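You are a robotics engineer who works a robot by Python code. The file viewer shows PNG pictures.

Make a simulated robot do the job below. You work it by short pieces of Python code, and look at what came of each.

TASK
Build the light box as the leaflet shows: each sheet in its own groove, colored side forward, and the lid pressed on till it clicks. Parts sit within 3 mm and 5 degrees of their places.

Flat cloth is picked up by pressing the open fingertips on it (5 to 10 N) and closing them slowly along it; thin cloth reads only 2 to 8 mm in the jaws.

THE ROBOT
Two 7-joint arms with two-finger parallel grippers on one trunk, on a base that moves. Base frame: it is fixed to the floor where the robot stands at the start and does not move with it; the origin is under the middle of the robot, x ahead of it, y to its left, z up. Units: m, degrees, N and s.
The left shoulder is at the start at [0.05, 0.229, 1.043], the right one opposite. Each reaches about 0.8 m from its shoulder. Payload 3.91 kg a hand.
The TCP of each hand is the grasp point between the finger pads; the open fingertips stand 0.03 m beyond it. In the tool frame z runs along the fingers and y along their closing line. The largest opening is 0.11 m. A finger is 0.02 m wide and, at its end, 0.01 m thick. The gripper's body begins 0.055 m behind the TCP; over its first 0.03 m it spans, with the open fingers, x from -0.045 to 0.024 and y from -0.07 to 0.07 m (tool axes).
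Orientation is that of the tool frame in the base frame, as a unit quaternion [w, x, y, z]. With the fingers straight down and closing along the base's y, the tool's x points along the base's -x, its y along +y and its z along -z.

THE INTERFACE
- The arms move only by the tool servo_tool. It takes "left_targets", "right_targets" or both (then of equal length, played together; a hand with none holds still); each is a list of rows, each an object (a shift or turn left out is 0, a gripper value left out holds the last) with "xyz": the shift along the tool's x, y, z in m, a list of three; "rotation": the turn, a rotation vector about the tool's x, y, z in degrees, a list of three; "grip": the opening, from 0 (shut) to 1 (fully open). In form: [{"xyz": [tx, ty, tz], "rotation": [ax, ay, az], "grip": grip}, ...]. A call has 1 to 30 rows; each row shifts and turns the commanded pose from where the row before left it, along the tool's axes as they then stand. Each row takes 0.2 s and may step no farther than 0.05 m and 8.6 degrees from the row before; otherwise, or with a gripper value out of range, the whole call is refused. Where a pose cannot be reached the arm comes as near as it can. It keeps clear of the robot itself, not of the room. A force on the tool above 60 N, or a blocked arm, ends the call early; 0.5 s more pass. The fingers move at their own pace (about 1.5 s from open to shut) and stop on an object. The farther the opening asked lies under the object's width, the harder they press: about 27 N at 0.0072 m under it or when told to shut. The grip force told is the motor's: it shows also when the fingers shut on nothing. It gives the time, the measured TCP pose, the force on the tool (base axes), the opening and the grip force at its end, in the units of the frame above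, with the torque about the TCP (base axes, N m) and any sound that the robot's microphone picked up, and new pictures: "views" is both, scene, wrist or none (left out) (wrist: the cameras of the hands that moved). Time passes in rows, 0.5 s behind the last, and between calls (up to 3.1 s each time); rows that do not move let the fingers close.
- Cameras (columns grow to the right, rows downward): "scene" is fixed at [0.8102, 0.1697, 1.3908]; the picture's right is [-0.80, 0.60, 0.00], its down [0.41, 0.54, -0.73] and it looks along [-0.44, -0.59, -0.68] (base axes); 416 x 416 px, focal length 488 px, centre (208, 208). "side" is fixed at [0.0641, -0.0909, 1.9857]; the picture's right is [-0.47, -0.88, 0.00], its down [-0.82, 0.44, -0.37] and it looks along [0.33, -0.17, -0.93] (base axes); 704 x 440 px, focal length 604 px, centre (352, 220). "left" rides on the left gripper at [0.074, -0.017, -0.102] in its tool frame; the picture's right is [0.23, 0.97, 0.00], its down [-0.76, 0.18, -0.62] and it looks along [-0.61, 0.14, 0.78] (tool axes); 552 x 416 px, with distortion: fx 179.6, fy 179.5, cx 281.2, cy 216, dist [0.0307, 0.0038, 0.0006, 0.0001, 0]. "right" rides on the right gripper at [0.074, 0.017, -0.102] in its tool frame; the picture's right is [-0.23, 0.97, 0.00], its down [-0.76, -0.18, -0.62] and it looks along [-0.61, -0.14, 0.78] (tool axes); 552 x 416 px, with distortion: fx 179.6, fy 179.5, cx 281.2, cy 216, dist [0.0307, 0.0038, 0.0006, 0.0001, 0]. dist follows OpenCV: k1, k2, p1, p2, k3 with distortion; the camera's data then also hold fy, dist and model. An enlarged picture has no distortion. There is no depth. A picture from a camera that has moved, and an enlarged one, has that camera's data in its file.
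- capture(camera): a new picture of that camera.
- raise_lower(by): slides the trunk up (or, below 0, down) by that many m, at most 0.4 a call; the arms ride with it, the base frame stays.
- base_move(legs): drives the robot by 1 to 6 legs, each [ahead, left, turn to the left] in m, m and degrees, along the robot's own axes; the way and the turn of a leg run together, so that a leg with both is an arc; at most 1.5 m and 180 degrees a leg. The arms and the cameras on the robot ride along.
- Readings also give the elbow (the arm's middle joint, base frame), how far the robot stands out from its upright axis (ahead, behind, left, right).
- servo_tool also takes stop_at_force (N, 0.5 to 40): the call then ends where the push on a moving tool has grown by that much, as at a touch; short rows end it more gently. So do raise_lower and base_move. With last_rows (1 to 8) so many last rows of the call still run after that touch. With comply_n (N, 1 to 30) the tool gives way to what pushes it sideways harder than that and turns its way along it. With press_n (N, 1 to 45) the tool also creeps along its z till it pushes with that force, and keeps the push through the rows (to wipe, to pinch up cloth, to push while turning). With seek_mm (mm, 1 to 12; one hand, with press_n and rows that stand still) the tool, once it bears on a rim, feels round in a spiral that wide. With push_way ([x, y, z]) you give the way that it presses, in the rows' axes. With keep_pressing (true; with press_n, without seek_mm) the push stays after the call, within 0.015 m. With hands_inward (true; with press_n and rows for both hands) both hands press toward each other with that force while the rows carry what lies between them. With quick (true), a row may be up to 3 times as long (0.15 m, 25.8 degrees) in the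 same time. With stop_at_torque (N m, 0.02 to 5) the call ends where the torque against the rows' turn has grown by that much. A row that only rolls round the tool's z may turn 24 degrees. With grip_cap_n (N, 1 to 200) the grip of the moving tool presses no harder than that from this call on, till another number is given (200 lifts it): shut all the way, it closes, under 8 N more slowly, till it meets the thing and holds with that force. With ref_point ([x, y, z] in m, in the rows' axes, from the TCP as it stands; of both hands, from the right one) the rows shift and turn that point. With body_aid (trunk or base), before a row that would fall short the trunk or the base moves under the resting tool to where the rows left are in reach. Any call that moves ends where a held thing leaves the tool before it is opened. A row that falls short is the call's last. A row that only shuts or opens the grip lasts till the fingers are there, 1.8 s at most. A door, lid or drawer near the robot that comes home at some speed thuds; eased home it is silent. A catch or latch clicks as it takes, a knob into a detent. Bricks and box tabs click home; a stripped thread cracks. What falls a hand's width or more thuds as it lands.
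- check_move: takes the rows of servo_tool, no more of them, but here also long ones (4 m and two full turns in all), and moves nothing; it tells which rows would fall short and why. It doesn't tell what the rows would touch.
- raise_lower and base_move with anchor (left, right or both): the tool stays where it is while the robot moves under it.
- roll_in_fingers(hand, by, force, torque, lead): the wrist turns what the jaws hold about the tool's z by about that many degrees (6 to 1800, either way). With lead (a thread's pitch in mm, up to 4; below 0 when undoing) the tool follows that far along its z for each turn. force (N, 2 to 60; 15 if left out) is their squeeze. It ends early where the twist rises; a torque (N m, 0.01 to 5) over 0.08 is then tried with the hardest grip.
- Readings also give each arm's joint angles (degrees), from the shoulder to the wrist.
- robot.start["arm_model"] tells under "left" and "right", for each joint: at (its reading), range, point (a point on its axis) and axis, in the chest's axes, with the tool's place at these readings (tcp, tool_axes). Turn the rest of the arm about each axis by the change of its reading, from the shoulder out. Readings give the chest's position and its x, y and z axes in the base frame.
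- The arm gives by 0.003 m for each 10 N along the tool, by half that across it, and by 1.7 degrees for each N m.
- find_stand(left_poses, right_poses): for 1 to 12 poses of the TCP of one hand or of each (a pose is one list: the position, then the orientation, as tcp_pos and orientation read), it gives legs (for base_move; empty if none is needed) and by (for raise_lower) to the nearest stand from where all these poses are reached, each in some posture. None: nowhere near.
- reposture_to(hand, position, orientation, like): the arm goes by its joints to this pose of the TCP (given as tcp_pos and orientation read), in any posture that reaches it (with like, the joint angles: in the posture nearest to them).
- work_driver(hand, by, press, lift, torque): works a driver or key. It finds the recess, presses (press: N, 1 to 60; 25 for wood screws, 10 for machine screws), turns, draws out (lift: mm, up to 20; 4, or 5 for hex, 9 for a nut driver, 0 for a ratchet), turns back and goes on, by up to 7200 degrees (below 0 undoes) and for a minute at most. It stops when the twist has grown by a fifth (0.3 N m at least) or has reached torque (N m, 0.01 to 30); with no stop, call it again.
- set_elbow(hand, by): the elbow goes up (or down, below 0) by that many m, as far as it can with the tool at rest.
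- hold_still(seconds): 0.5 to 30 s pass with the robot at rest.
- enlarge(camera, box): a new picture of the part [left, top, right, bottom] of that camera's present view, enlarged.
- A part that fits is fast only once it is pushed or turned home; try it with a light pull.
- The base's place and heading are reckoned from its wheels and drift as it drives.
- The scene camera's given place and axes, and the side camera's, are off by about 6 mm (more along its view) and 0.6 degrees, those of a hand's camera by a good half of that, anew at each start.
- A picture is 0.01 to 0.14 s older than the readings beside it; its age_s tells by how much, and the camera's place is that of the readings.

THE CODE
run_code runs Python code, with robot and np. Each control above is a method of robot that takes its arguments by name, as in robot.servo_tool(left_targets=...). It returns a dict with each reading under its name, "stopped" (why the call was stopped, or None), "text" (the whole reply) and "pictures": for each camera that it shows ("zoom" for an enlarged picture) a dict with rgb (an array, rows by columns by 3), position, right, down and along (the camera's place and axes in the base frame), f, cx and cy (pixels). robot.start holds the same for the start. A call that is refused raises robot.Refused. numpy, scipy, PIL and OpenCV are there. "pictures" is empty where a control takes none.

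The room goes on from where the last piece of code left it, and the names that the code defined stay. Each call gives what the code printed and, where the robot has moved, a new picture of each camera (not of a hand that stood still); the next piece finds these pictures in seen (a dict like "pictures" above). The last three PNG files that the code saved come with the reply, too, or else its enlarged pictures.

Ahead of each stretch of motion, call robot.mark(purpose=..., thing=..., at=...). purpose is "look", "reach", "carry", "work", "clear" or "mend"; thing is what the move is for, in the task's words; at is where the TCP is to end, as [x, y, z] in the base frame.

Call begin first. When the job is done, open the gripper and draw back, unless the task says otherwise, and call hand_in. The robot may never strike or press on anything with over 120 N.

Request:
begin()

```text
The code runs in /workdir/runs/start0.
time_s: 0.0
left_tcp_pos: [0.4148, -0.0413, 1.0229]
left_orientation: [-0.001, 0.0, 1.0, 0.0]
left_wrist_force: [0.2, -0.7, 0.4]
left_ft_torque: [0.01, 0.0, 0.0]
left_gripper_width: 0.11
left_gripper_force: 0.0
left_joint angles: [96.1, 2.3, -65.6, 82.5, 93.2, -115.2, 82.2]
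left_elbow: [0.3594, 0.2247, 1.0842]
right_tcp_pos: [0.3183, -0.4818, 0.992]
right_orientation: [0.0, -0.001, 1.0, 0.0]
right_wrist_force: [-0.1, 0.0, -0.7]
right_ft_torque: [-0.03, 0.02, -0.02]
right_gripper_width: 0.1101
right_gripper_force: 0.0
right_joint angles: [22.6, 115.1, -15.7, 107.5, 114.6, -91.1, 9.4]
right_elbow: [0.0179, -0.5121, 1.1668]
trunk travel left (down, up): [-0.263, 0.24]
robot x, y, heading: [-0.0022, 0.0023, 0.0]
stands out: [0.459, 0.295, 0.295, 0.576]
chest position: [0.0004, -0.0006, 1.0432]
chest axes: [[1.0, 0.0, 0.0], [0.0, 1.0, 0.0], [0.0, 0.0, 1.0]]
at 0 s; pictures: scene, right, left, side
```

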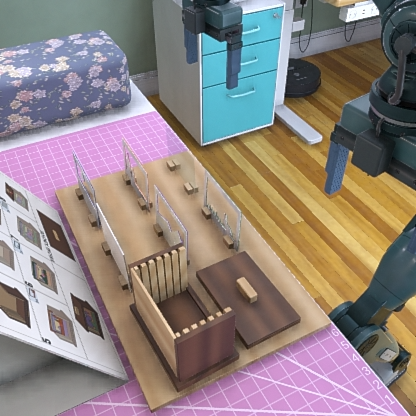

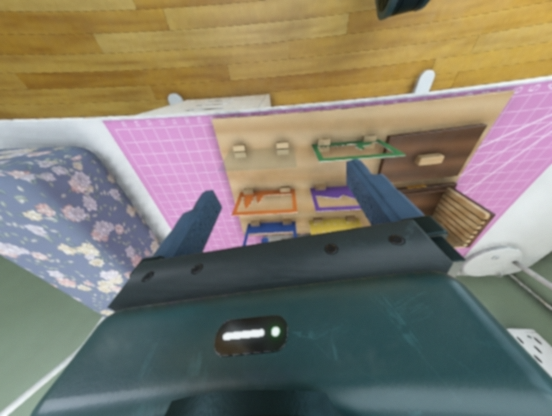

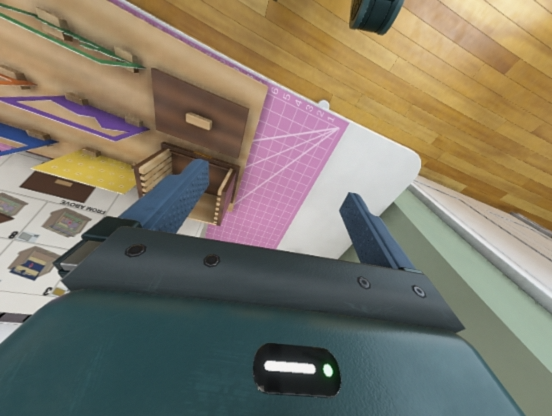

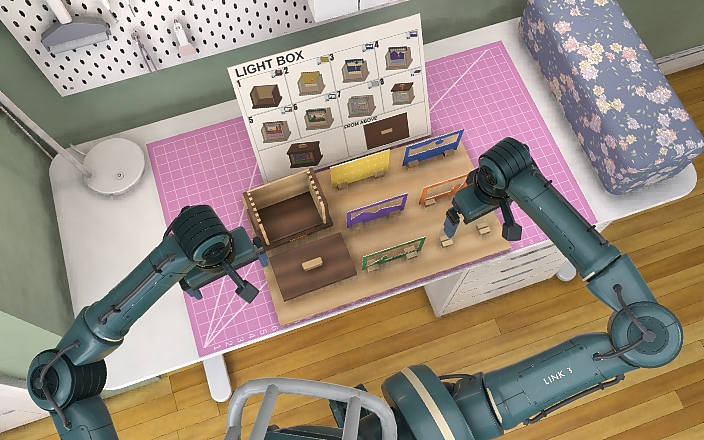

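```python
from PIL import Image
def zoom(cam, box, name=None):
    r = robot.enlarge(camera=cam, box=box)
    p = r['pictures']['zoom']
    if name: Image.fromarray(p['rgb']).save(name)
    return p
p=zoom('side',[220,5,440,185],'a.png'); print(p['rgb'].shape, {k:v for k,v in p.items() if k!='rgb'})
p=zoom('side',[230,50,340,150],'b.png')
p=zoom('side',[320,30,430,130],'c.png')
print(robot.start.keys())
print(robot.start['arm_model'])
```

```text
(440, 704, 3) {'position': array([ 0.0641, -0.0909,  1.9857]), 'right': array([-0.4712, -0.882 ,  0.    ]), 'down': array([-0.8193,  0.4377, -0.3705]), 'along': array([ 0.3268, -0.1746, -0.9288]), 'f': 1477.5, 'cx': 405.8, 'cy': 525.6, 'age_s': 0.031}
dict_keys(['stopped', 'text', 'time_s', 'left_tcp_pos', 'left_orientation', 'left_wrist_force', 'left_ft_torque', 'left_gripper_width', 'left_gripper_force', 'left_joint angles', 'left_elbow', 'right_tcp_pos', 'right_orientation', 'right_wrist_force', 'right_ft_torque', 'right_gripper_width', 'right_gripper_force', 'right_joint angles', 'right_elbow', 'trunk travel left (down, up)', 'robot x, y, heading', 'stands out', 'chest position', 'chest axes', 'pictures', 'arm_model'])
{'left': {'at': [96.11, 2.34, -65.59, 82.5, 93.24, -115.17, 82.22], 'range': [[-66.0, 170.0], [-23.0, 147.0], [-147.0, 147.0], [2.0, 144.0], [-164.0, 164.0], [-115.0, 115.0], [-172.0, 172.0]], 'point': [[0.05, 0.1646, 0.0], [0.05, 0.229, 0.0], [0.1424, 0.2328, 0.0099], [0.3578, 0.2234, 0.0413], [0.3893, 0.1405, 0.0831], [0.4143, -0.0424, 0.1698], [0.4143, -0.0424, 0.1148]], 'axis': [[0.0, -1.0, 0.0], [-0.1064, 0.0, 0.9943], [-0.9935, -0.0408, -0.1063], [0.1136, -0.4129, -0.9036], [-0.1226, 0.8968, -0.4252], [-0.9908, -0.1355, -0.0001], [0.0, -0.0001, 1.0]], 'slides': [False, False, False, False, False, False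, False], 'tcp': [0.4144, -0.0424, -0.0202], 'tool_axes': [[-1.0, -0.0001, 0.0], [-0.0001, 1.0, 0.0001], [0.0, 0.0001, -1.0]]}, 'right': {'at': [22.61, 115.12, -15.71, 107.49, 114.65, -91.1, 9.36], 'range': [[-66.0, 170.0], [-23.0, 147.0], [-147.0, 147.0], [2.0, 144.0], [-164.0, 164.0], [-115.0, 115.0], [-172.0, 172.0]], 'point': [[0.05, -0.1646, 0.0], [0.05, -0.229, 0.0], [0.0348, -0.3132, 0.0365], [0.0191, -0.512, 0.1244], [0.1166, -0.5143, 0.1346], [0.3178, -0.4812, 0.1385], [0.3178, -0.4812, 0.0835]], 'axis': [[0.0, -1.0, 0.0], [-0.9232, 0.0, -0.3844], [-0.1632, -0.9054, 0.392], [-0.085, 0.4087, 0.9087], [0.9865, 0.1624, 0.0193], [0.1624, -0.9867, 0.0], [0.0001, 0.0, -1.0]], 'slides': [False, False, False, False, False, False, False], 'tcp': [0.3178, -0.4812, -0.0515], 'tool_axes': [[-1.0, 0.0002, -0.0001], [0.0002, 1.0, 0.0], [0.0001, 0.0, -1.0]]}}
at 0 s; pictures: a.png, b.png, c.png
```

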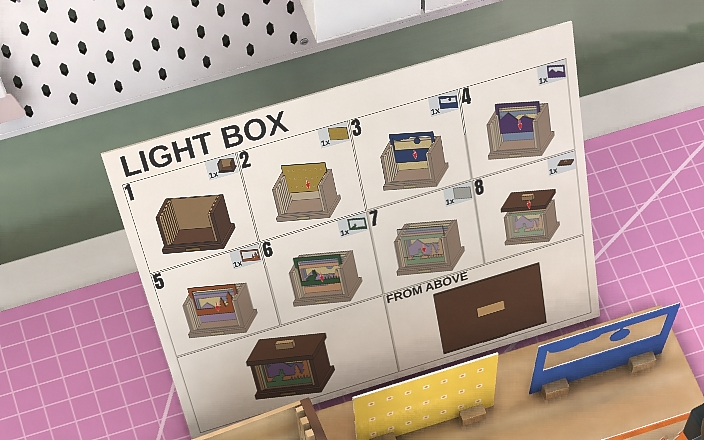

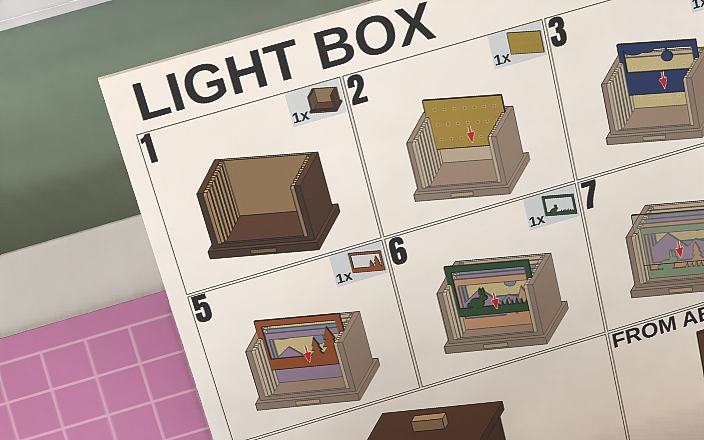

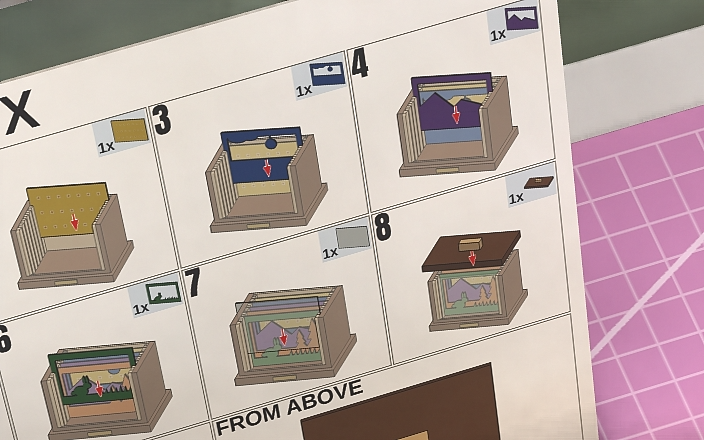

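```python
def multi(cam, boxes, name, cols=2):
    ims=[zoom(cam,b)['rgb'] for b in boxes]
    h,w=ims[0].shape[:2]
    rows=(len(ims)+cols-1)//cols
    out=np.zeros((rows*h,cols*w,3),np.uint8)
    for i,im in enumerate(ims):
        out[(i//cols)*h:(i//cols)*h+im.shape[0],(i%cols)*w:(i%cols)*w+im.shape[1]]=im
    Image.fromarray(out).save(name)
multi('side',[[285,60,340,100],[330,48,385,88],[372,36,427,76],[248,107,303,147],[292,97,347,137],[335,85,390,125]],'a.png')
multi('side',[[375,72,430,112],[278,133,333,173],[235,160,345,260],[260,225,365,305]],'b.png')
multi('side',[[320,140,400,195],[395,120,475,175],[338,185,418,240],[410,165,490,220],[355,225,435,280],[425,200,505,255]],'c.png')
```

```text
at 0 s; pictures: a.png, b.png, c.png
```

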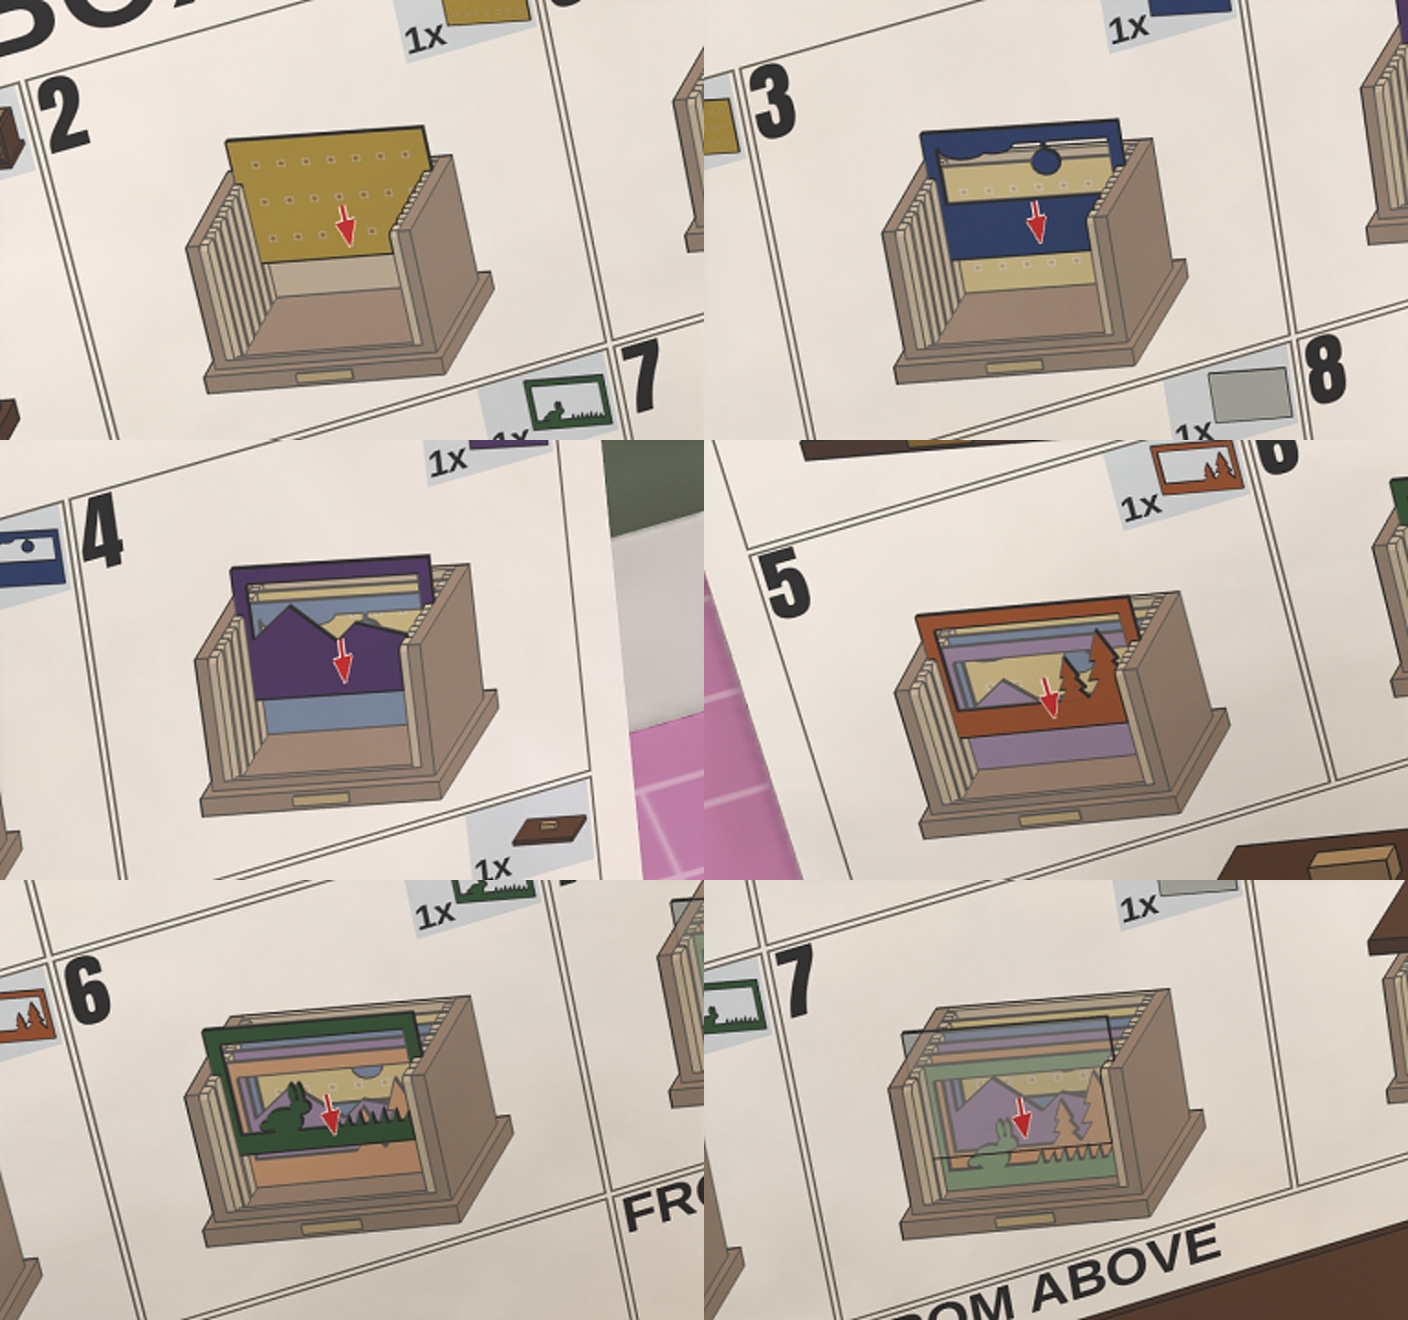

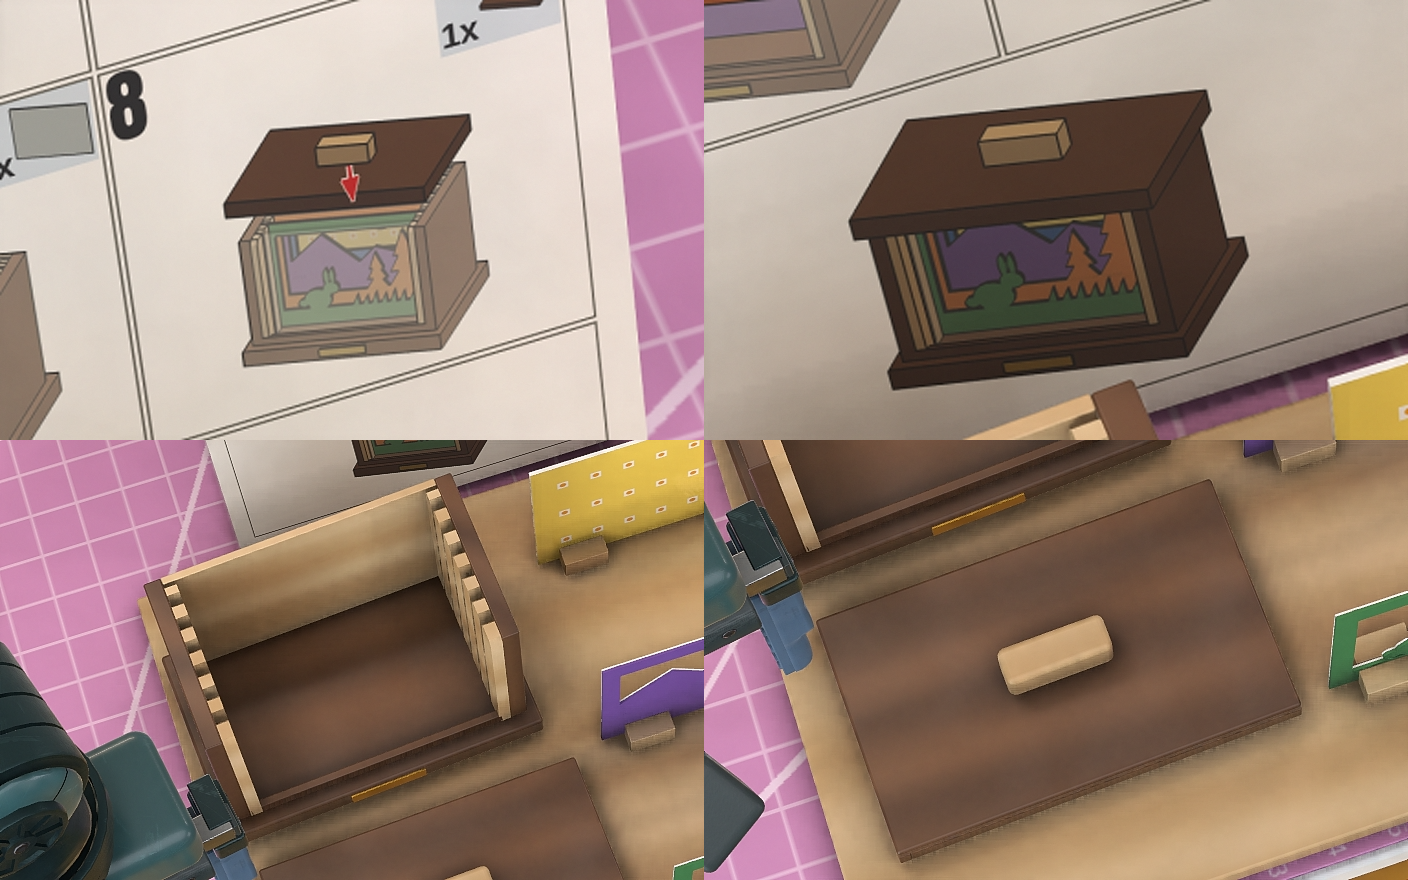

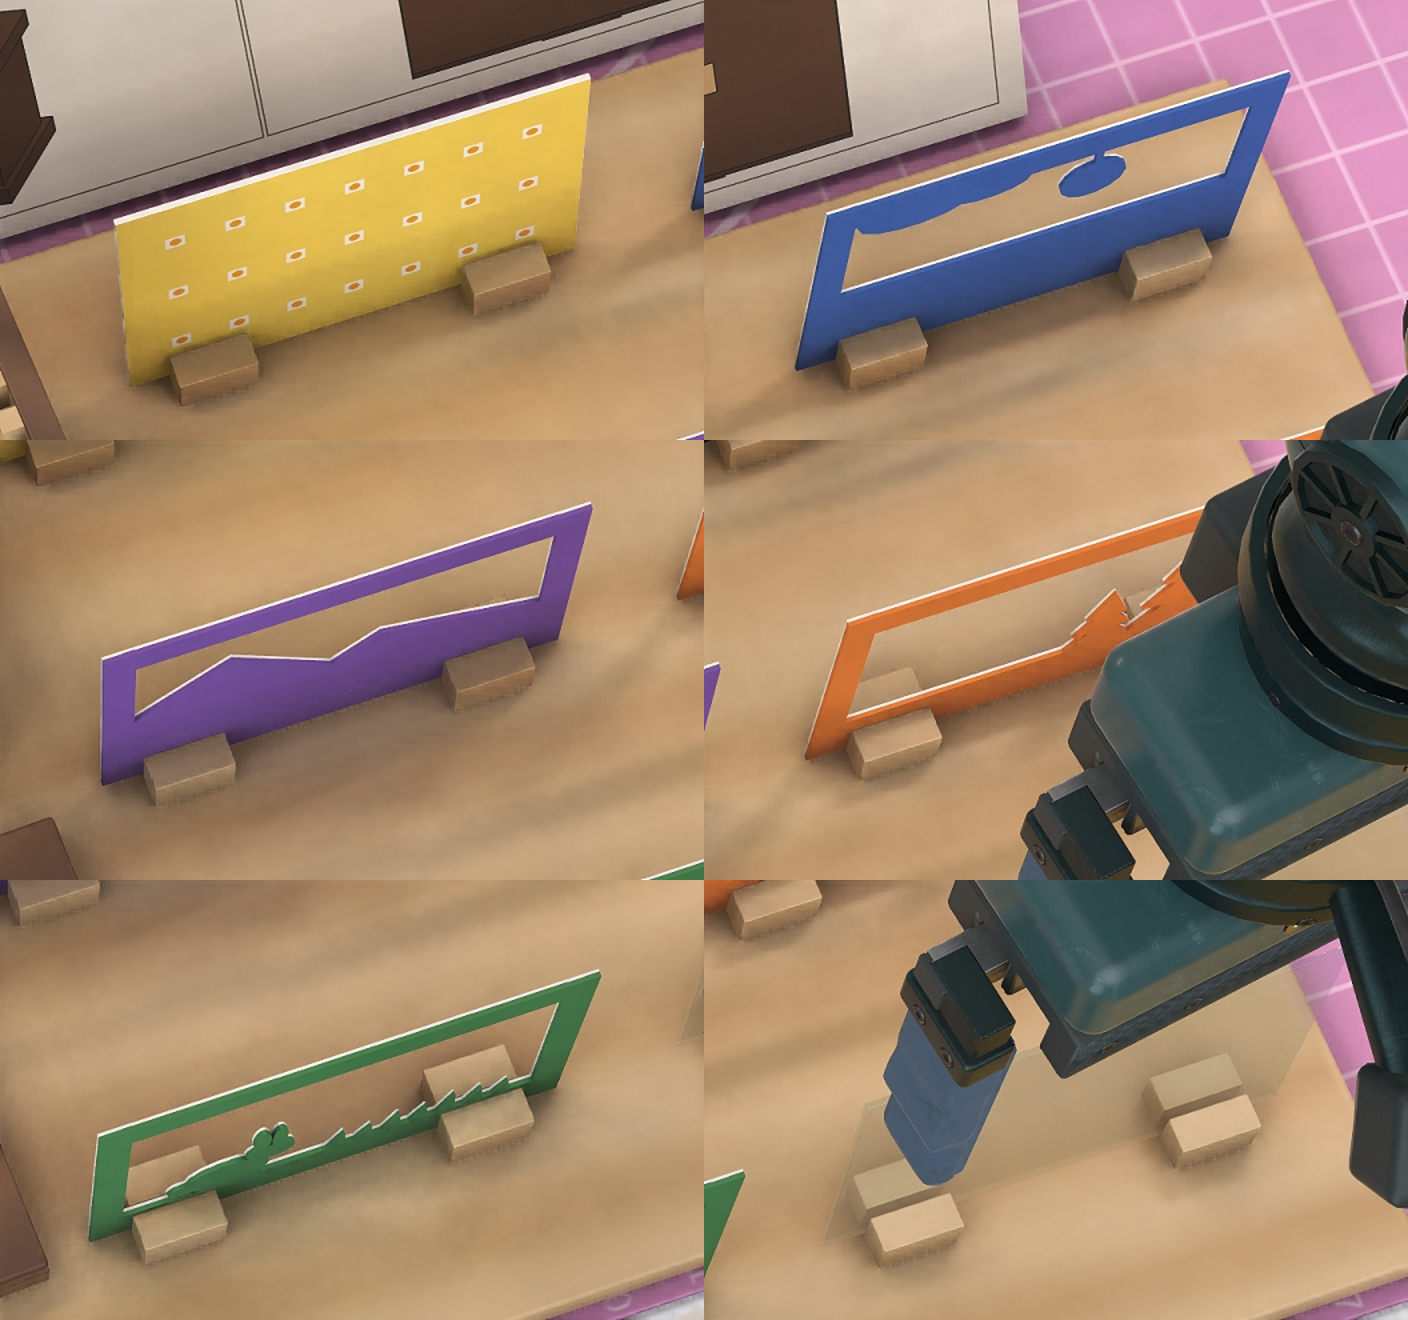

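```python
Z={}
def zz(key,cam,box):
    Z[key]=zoom(cam,box); return Z[key]
def sheet(keys,name,cols=2,scale=1):
    ims=[Z[k]['rgb'] if isinstance(k,str) else k for k in keys]
    if scale!=1:
        ims=[np.array(Image.fromarray(im).resize((int(im.shape[1]*scale),int(im.shape[0]*scale)),Image.BICUBIC)) for im in ims]
    h=max(i.shape[0] for i in ims);w=max(i.shape[1] for i in ims)
    rows=(len(ims)+cols-1)//cols
    out=np.zeros((rows*h,cols*w,3),np.uint8)
    for i,im in enumerate(ims):
        out[(i//cols)*h:(i//cols)*h+im.shape[0],(i%cols)*w:(i%cols)*w+im.shape[1]]=im
    Image.fromarray(out).save(name)
zz('sc_box','scene',[110,235,270,395]); zz('sc_R','scene',[125,235,195,305]); zz('sc_L','scene',[170,290,240,360]); zz('sc_sheets','scene',[60,120,250,310])
sheet(['sc_box','sc_R','sc_L','sc_sheets'],'a.png',scale=2)
zz('sd_L','side',[220,182,337,255]); zz('sd_R','side',[260,160,377,233])
sheet(['sd_L'],'b.png',cols=1,scale=2)
sheet(['sd_R'],'c.png',cols=1,scale=2)
for k in Z: print(k,Z[k]['rgb'].shape,Z[k]['f'],Z[k]['cx'],Z[k]['cy'])
```

```text
sc_box (416, 416, 3) 1269.3 254.8 -70.2
sc_R (416, 416, 3) 2901.2 493.3 -160.5
sc_L (416, 416, 3) 2901.2 225.8 -487.3
sc_sheets (416, 416, 3) 1068.9 324.0 192.7
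sd_L (440, 704, 3) 3637.0 794.3 229.0
sd_R (440, 704, 3) 3637.0 553.6 361.4
at 0 s; pictures: a.png, b.png, c.png
```

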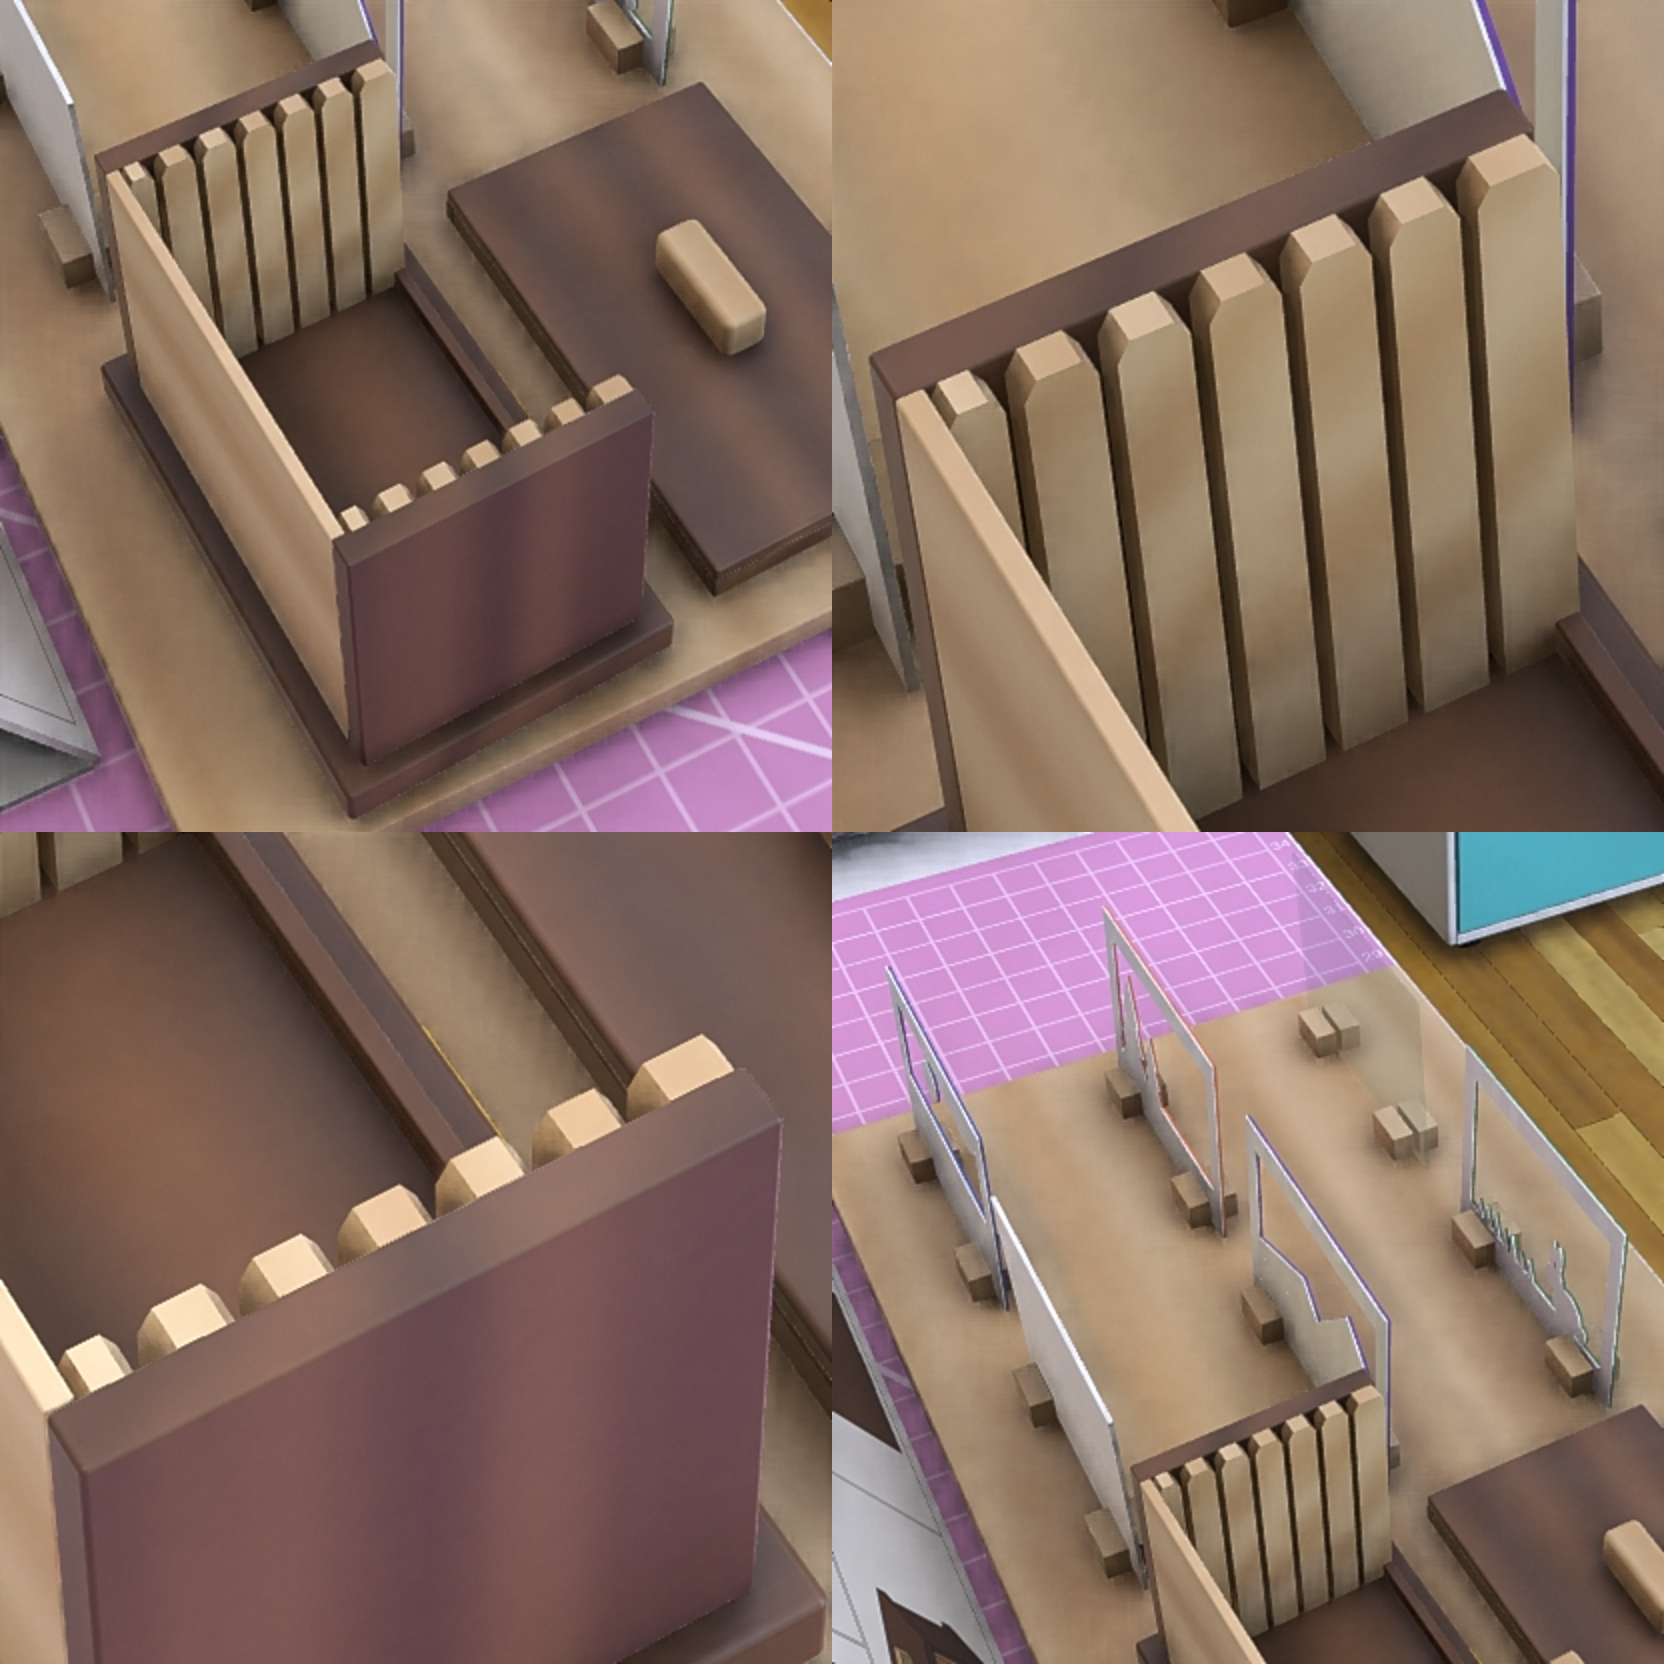

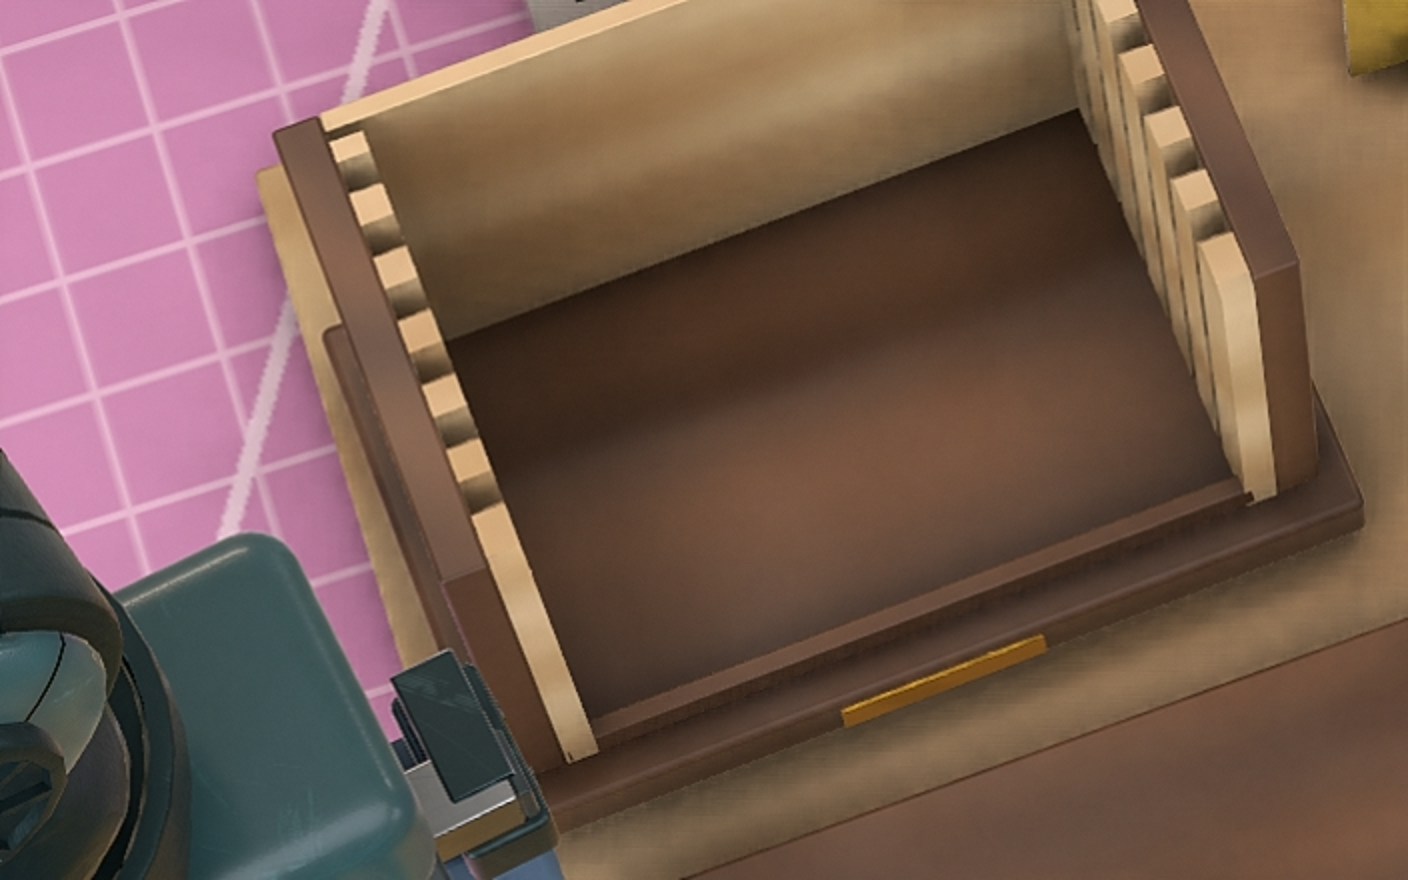

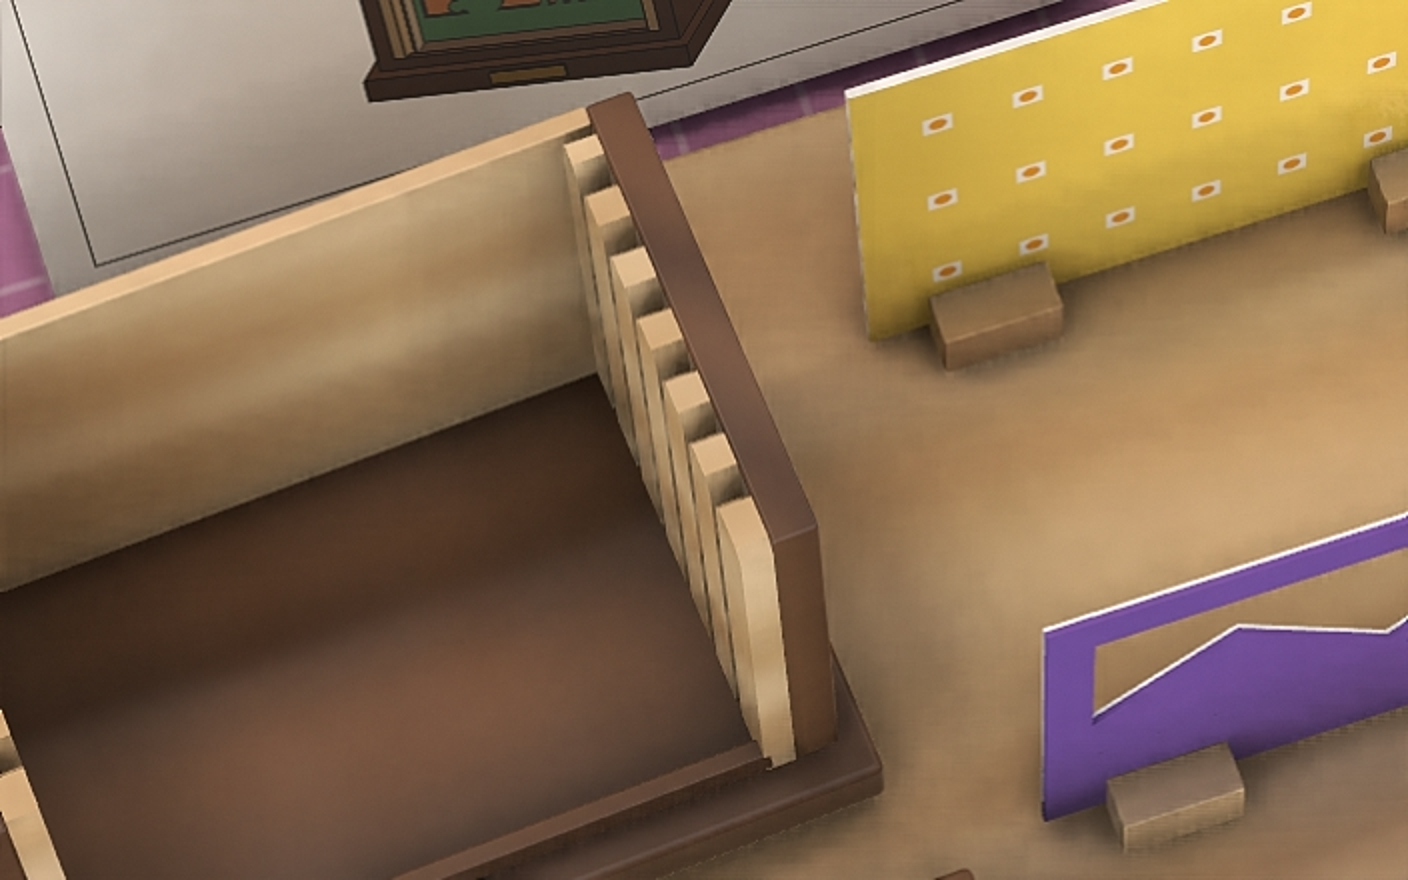

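```python
import cv2
from scipy.spatial.transform import Rotation as Rot
def ray(p,u,v):
    d=np.array(p['along'])+np.array(p['right'])*(u-p['cx'])/p['f']+np.array(p['down'])*(v-p['cy'])/p['f']
    return np.array(p['position']),d/np.linalg.norm(d)
def tri(rays):
    A=np.zeros((3,3));b=np.zeros(3)
    for o,d in rays:
        M=np.eye(3)-np.outer(d,d);A+=M;b+=M@o
    x=np.linalg.solve(A,b)
    return x,[np.linalg.norm(np.cross(x-o,d)) for o,d in rays]
def proj(p,X):
    d=np.array(X)-np.array(p['position'])
    z=d@np.array(p['along'])
    return np.array([p['cx']+p['f']*(d@np.array(p['right']))/z,p['cy']+p['f']*(d@np.array(p['down']))/z])
np.set_printoptions(precision=4,suppress=True,linewidth=160)
F={'RBO':[('sd_R',631,92),('sc_R',37,357)],'RFO':[('sd_R',817,525),('sc_R',670,88)],'RFI':[('sd_R',774,541),('sc_R',701,130)],
'LBO':[('sd_L',273,132),('sc_L',88,641)],'LBI':[('sd_L',317,117),('sc_L',49,582)],'LFO':[('sd_L',441,583),('sc_L',781,288)],'LFI':[('sd_L',486,568),('sc_L',741,236)],
'Y_TL':[('sd_R',846,94),('sc_sheets',1112-832,1420-832)],'P_TL':[('sd_R',1044,630),('sc_sheets',1389-832,1322-832)],'Y_BL':[('sd_R',870,341),('sc_sheets',1143-832,1588-832)]}
for k,o in F.items():
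    x,e=tri([ray(Z[a],u/2,v/2) for a,u,v in o]); print(k,x,np.array(e))
for c in ['left','right','scene','side']:
    print(c,{k:v for k,v in robot.start['pictures'][c].items() if k!='rgb'})
zz('l0_box','left',[120,125,260,230]); zz('l0_sh','left',[0,0,260,200]); zz('r0_sh','right',[210,115,420,265]); zz('r0_box','right',[370,110,530,250])
sheet(['l0_box','l0_sh','r0_sh','r0_box'],'a.png',scale=1.5)
```

```text
RBO [ 0.6176 -0.29    0.8257] [0.0015 0.0015]
RFO [ 0.527  -0.2802  0.8263] [0.002 0.002]
RFI [ 0.5279 -0.2721  0.8258] [0.0023 0.0023]
LBO [ 0.6339 -0.1338  0.8254] [0.0015 0.0015]
LBI [ 0.6331 -0.1421  0.8255] [0.0011 0.0011]
LFO [ 0.5434 -0.1241  0.8252] [0.0017 0.0017]
LFI [ 0.5425 -0.1322  0.8252] [0.0015 0.0015]
Y_TL [ 0.6063 -0.3265  0.81  ] [0.0018 0.0018]
P_TL [ 0.497  -0.3084  0.809 ] [0.0026 0.0026]
Y_BL [ 0.6046 -0.3273  0.7081] [0.001 0.001]
left {'position': array([ 0.3405, -0.0593,  1.1247]), 'right': array([-0.2285,  0.9735,  0.0015]), 'down': array([0.7614, 0.1778, 0.6235]), 'along': array([ 0.6067,  0.1435, -0.7818]), 'f': 179.6, 'cx': 281.2, 'cy': 216.0, 'fy': 179.5, 'dist': array([0.0307, 0.0038, 0.0006, 0.0001, 0.    ]), 'model': 'radial', 'age_s': 0.042}
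right {'position': array([ 0.2436, -0.463 ,  1.0939]), 'right': array([0.2275, 0.9738, 0.0001]), 'down': array([ 0.7608, -0.1778,  0.624 ]), 'along': array([ 0.6077, -0.1419, -0.7814]), 'f': 179.6, 'cx': 281.2, 'cy': 216.0, 'fy': 179.5, 'dist': array([0.0307, 0.0038, 0.0006, 0.0001, 0.    ]), 'model': 'radial', 'age_s': 0.029}
scene {'position': array([0.8102, 0.1697, 1.3908]), 'right': array([-0.7994,  0.6008,  0.    ]), 'down': array([ 0.4086,  0.5437, -0.7331]), 'along': array([-0.4405, -0.586 , -0.6801]), 'f': 488.2, 'cx': 208.0, 'cy': 208.0, 'age_s': 0.036}
side {'position': array([ 0.0641, -0.0909,  1.9857]), 'right': array([-0.4712, -0.882 ,  0.    ]), 'down': array([-0.8193,  0.4377, -0.3705]), 'along': array([ 0.3268, -0.1746, -0.9288]), 'f': 604.4, 'cx': 352.0, 'cy': 220.0, 'age_s': 0.031}
at 0 s; pictures: a.png
```

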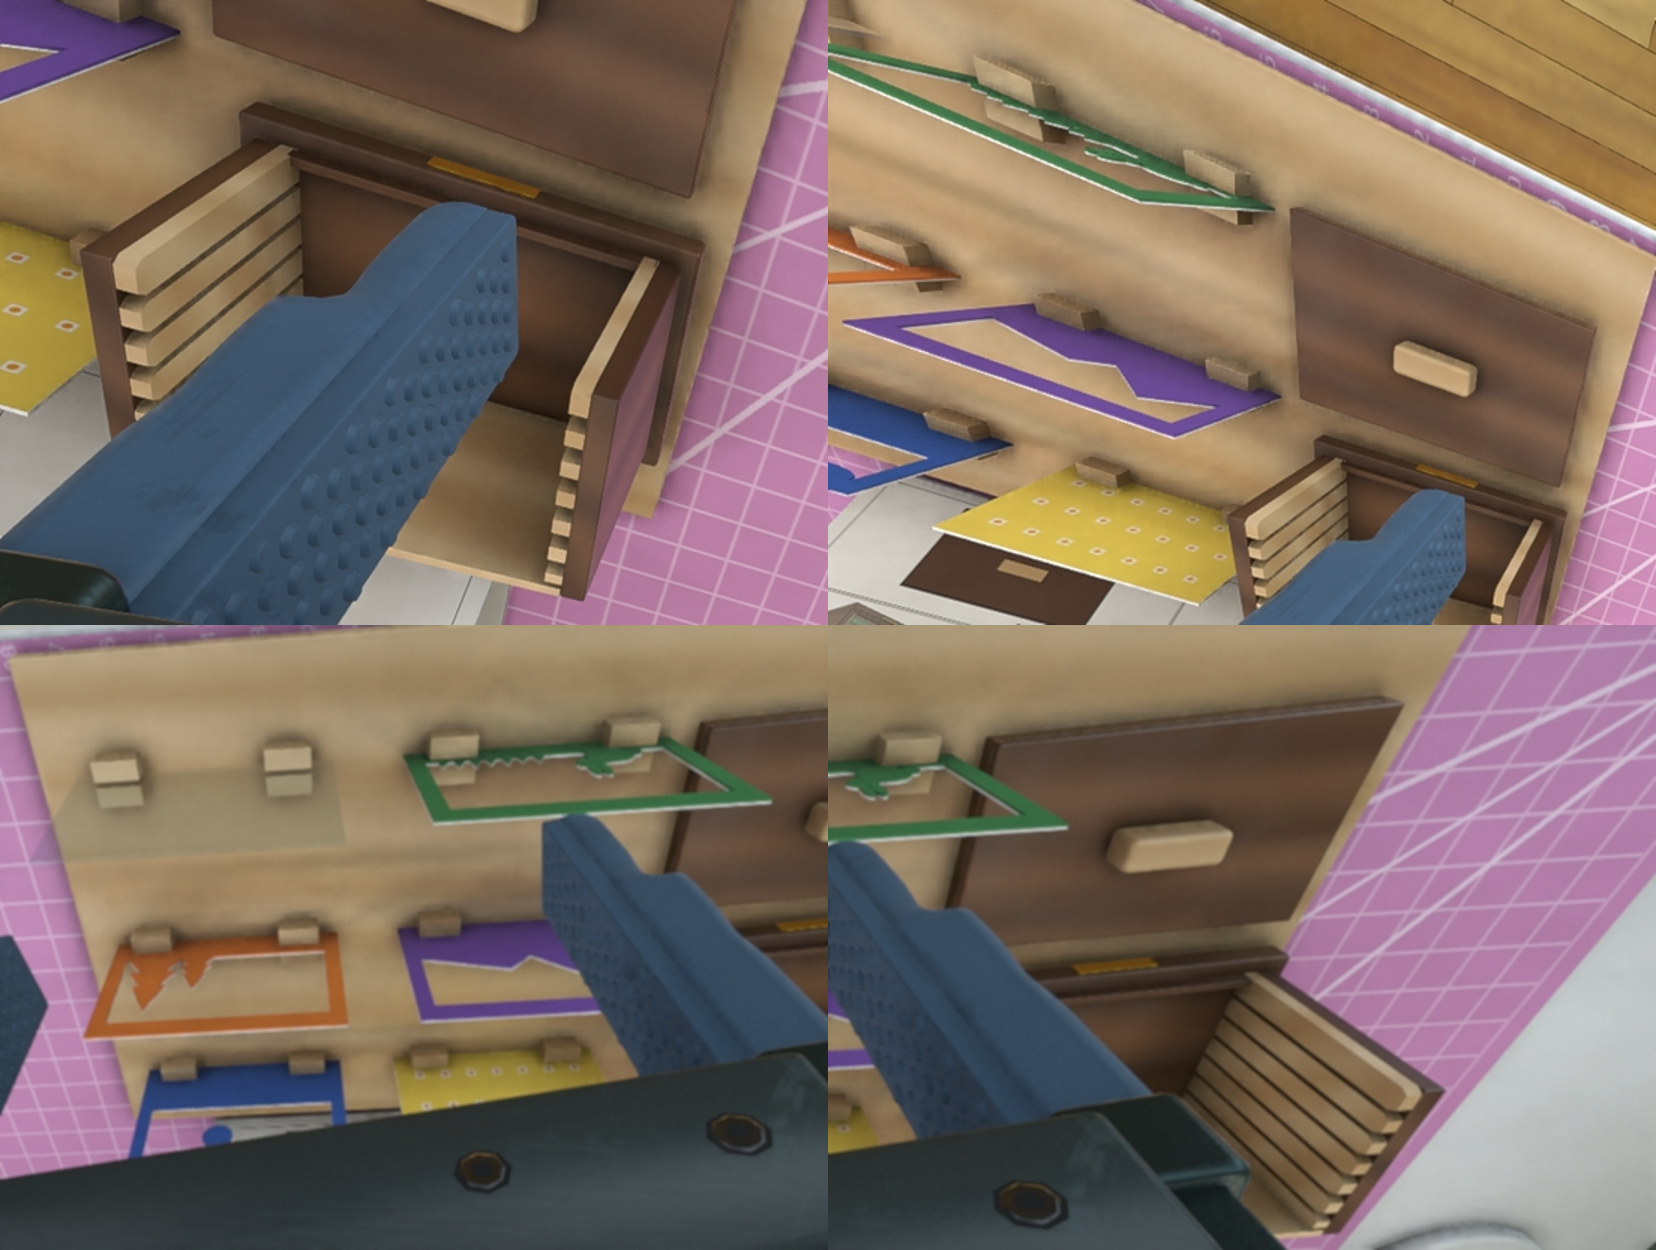

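```python
from PIL import ImageDraw
def RQ(q): return Rot.from_quat([q[1],q[2],q[3],q[0]]).as_matrix()
S0=robot.start
def pose(r,h='right'): return np.array(r[h+'_tcp_pos']),RQ(r[h+'_orientation'])
def finger_edges(P,R,w):
    E=[]
    for s in (-1,1):
        c=[np.array([x,s*(w/2+y),0.03]) for x,y in [(-.01,0),(.01,0),(.01,.01),(-.01,.01)]]
        for i in range(4):
            E.append((P+R@c[i],P+R@c[(i+1)%4])); E.append((P+R@c[i],P+R@(c[i]-[0,0,0.03])))
    return E
def overlay(p,edges,scale=2,col=(255,0,0),cam=None):
    im=Image.fromarray(p['rgb']); im=im.resize((int(im.width*scale),int(im.height*scale)),Image.BICUBIC)
    d=ImageDraw.Draw(im); c=cam or p
    for a,b in edges:
        if (np.array(a)-c['position'])@c['along']<0.01 or (np.array(b)-c['position'])@c['along']<0.01: continue
        A=proj(c,a)*scale;B=proj(c,b)*scale
        d.line([tuple(A-0.5),tuple(B-0.5)],fill=col,width=1)
    return np.array(im)
zz('sc_rf','scene',[177,25,247,95]); zz('sc_lf','scene',[300,135,370,205]); zz('sd_rf','side',[410,185,527,258]); zz('sd_lf','side',[170,235,287,308])
FE=finger_edges(*pose(S0,'right'),0.11)+finger_edges(*pose(S0,'left'),0.11)
sheet([overlay(Z[k],FE) for k in ['sc_rf','sc_lf']],'a.png')
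sheet([overlay(Z[k],FE) for k in ['sd_rf','sd_lf']],'b.png',cols=1)
zz('r0_f1','right',[150,180,250,255]); zz('r0_f2','right',[325,150,425,225]); zz('l0_f1','left',[130,145,230,220]); zz('l0_f2','left',[320,185,420,260])
sheet([overlay(Z[k],FE,1.5) for k in ['r0_f1','r0_f2','l0_f1','l0_f2']],'c.png')
```

```text
at 0 s; pictures: a.png, b.png, c.png
```

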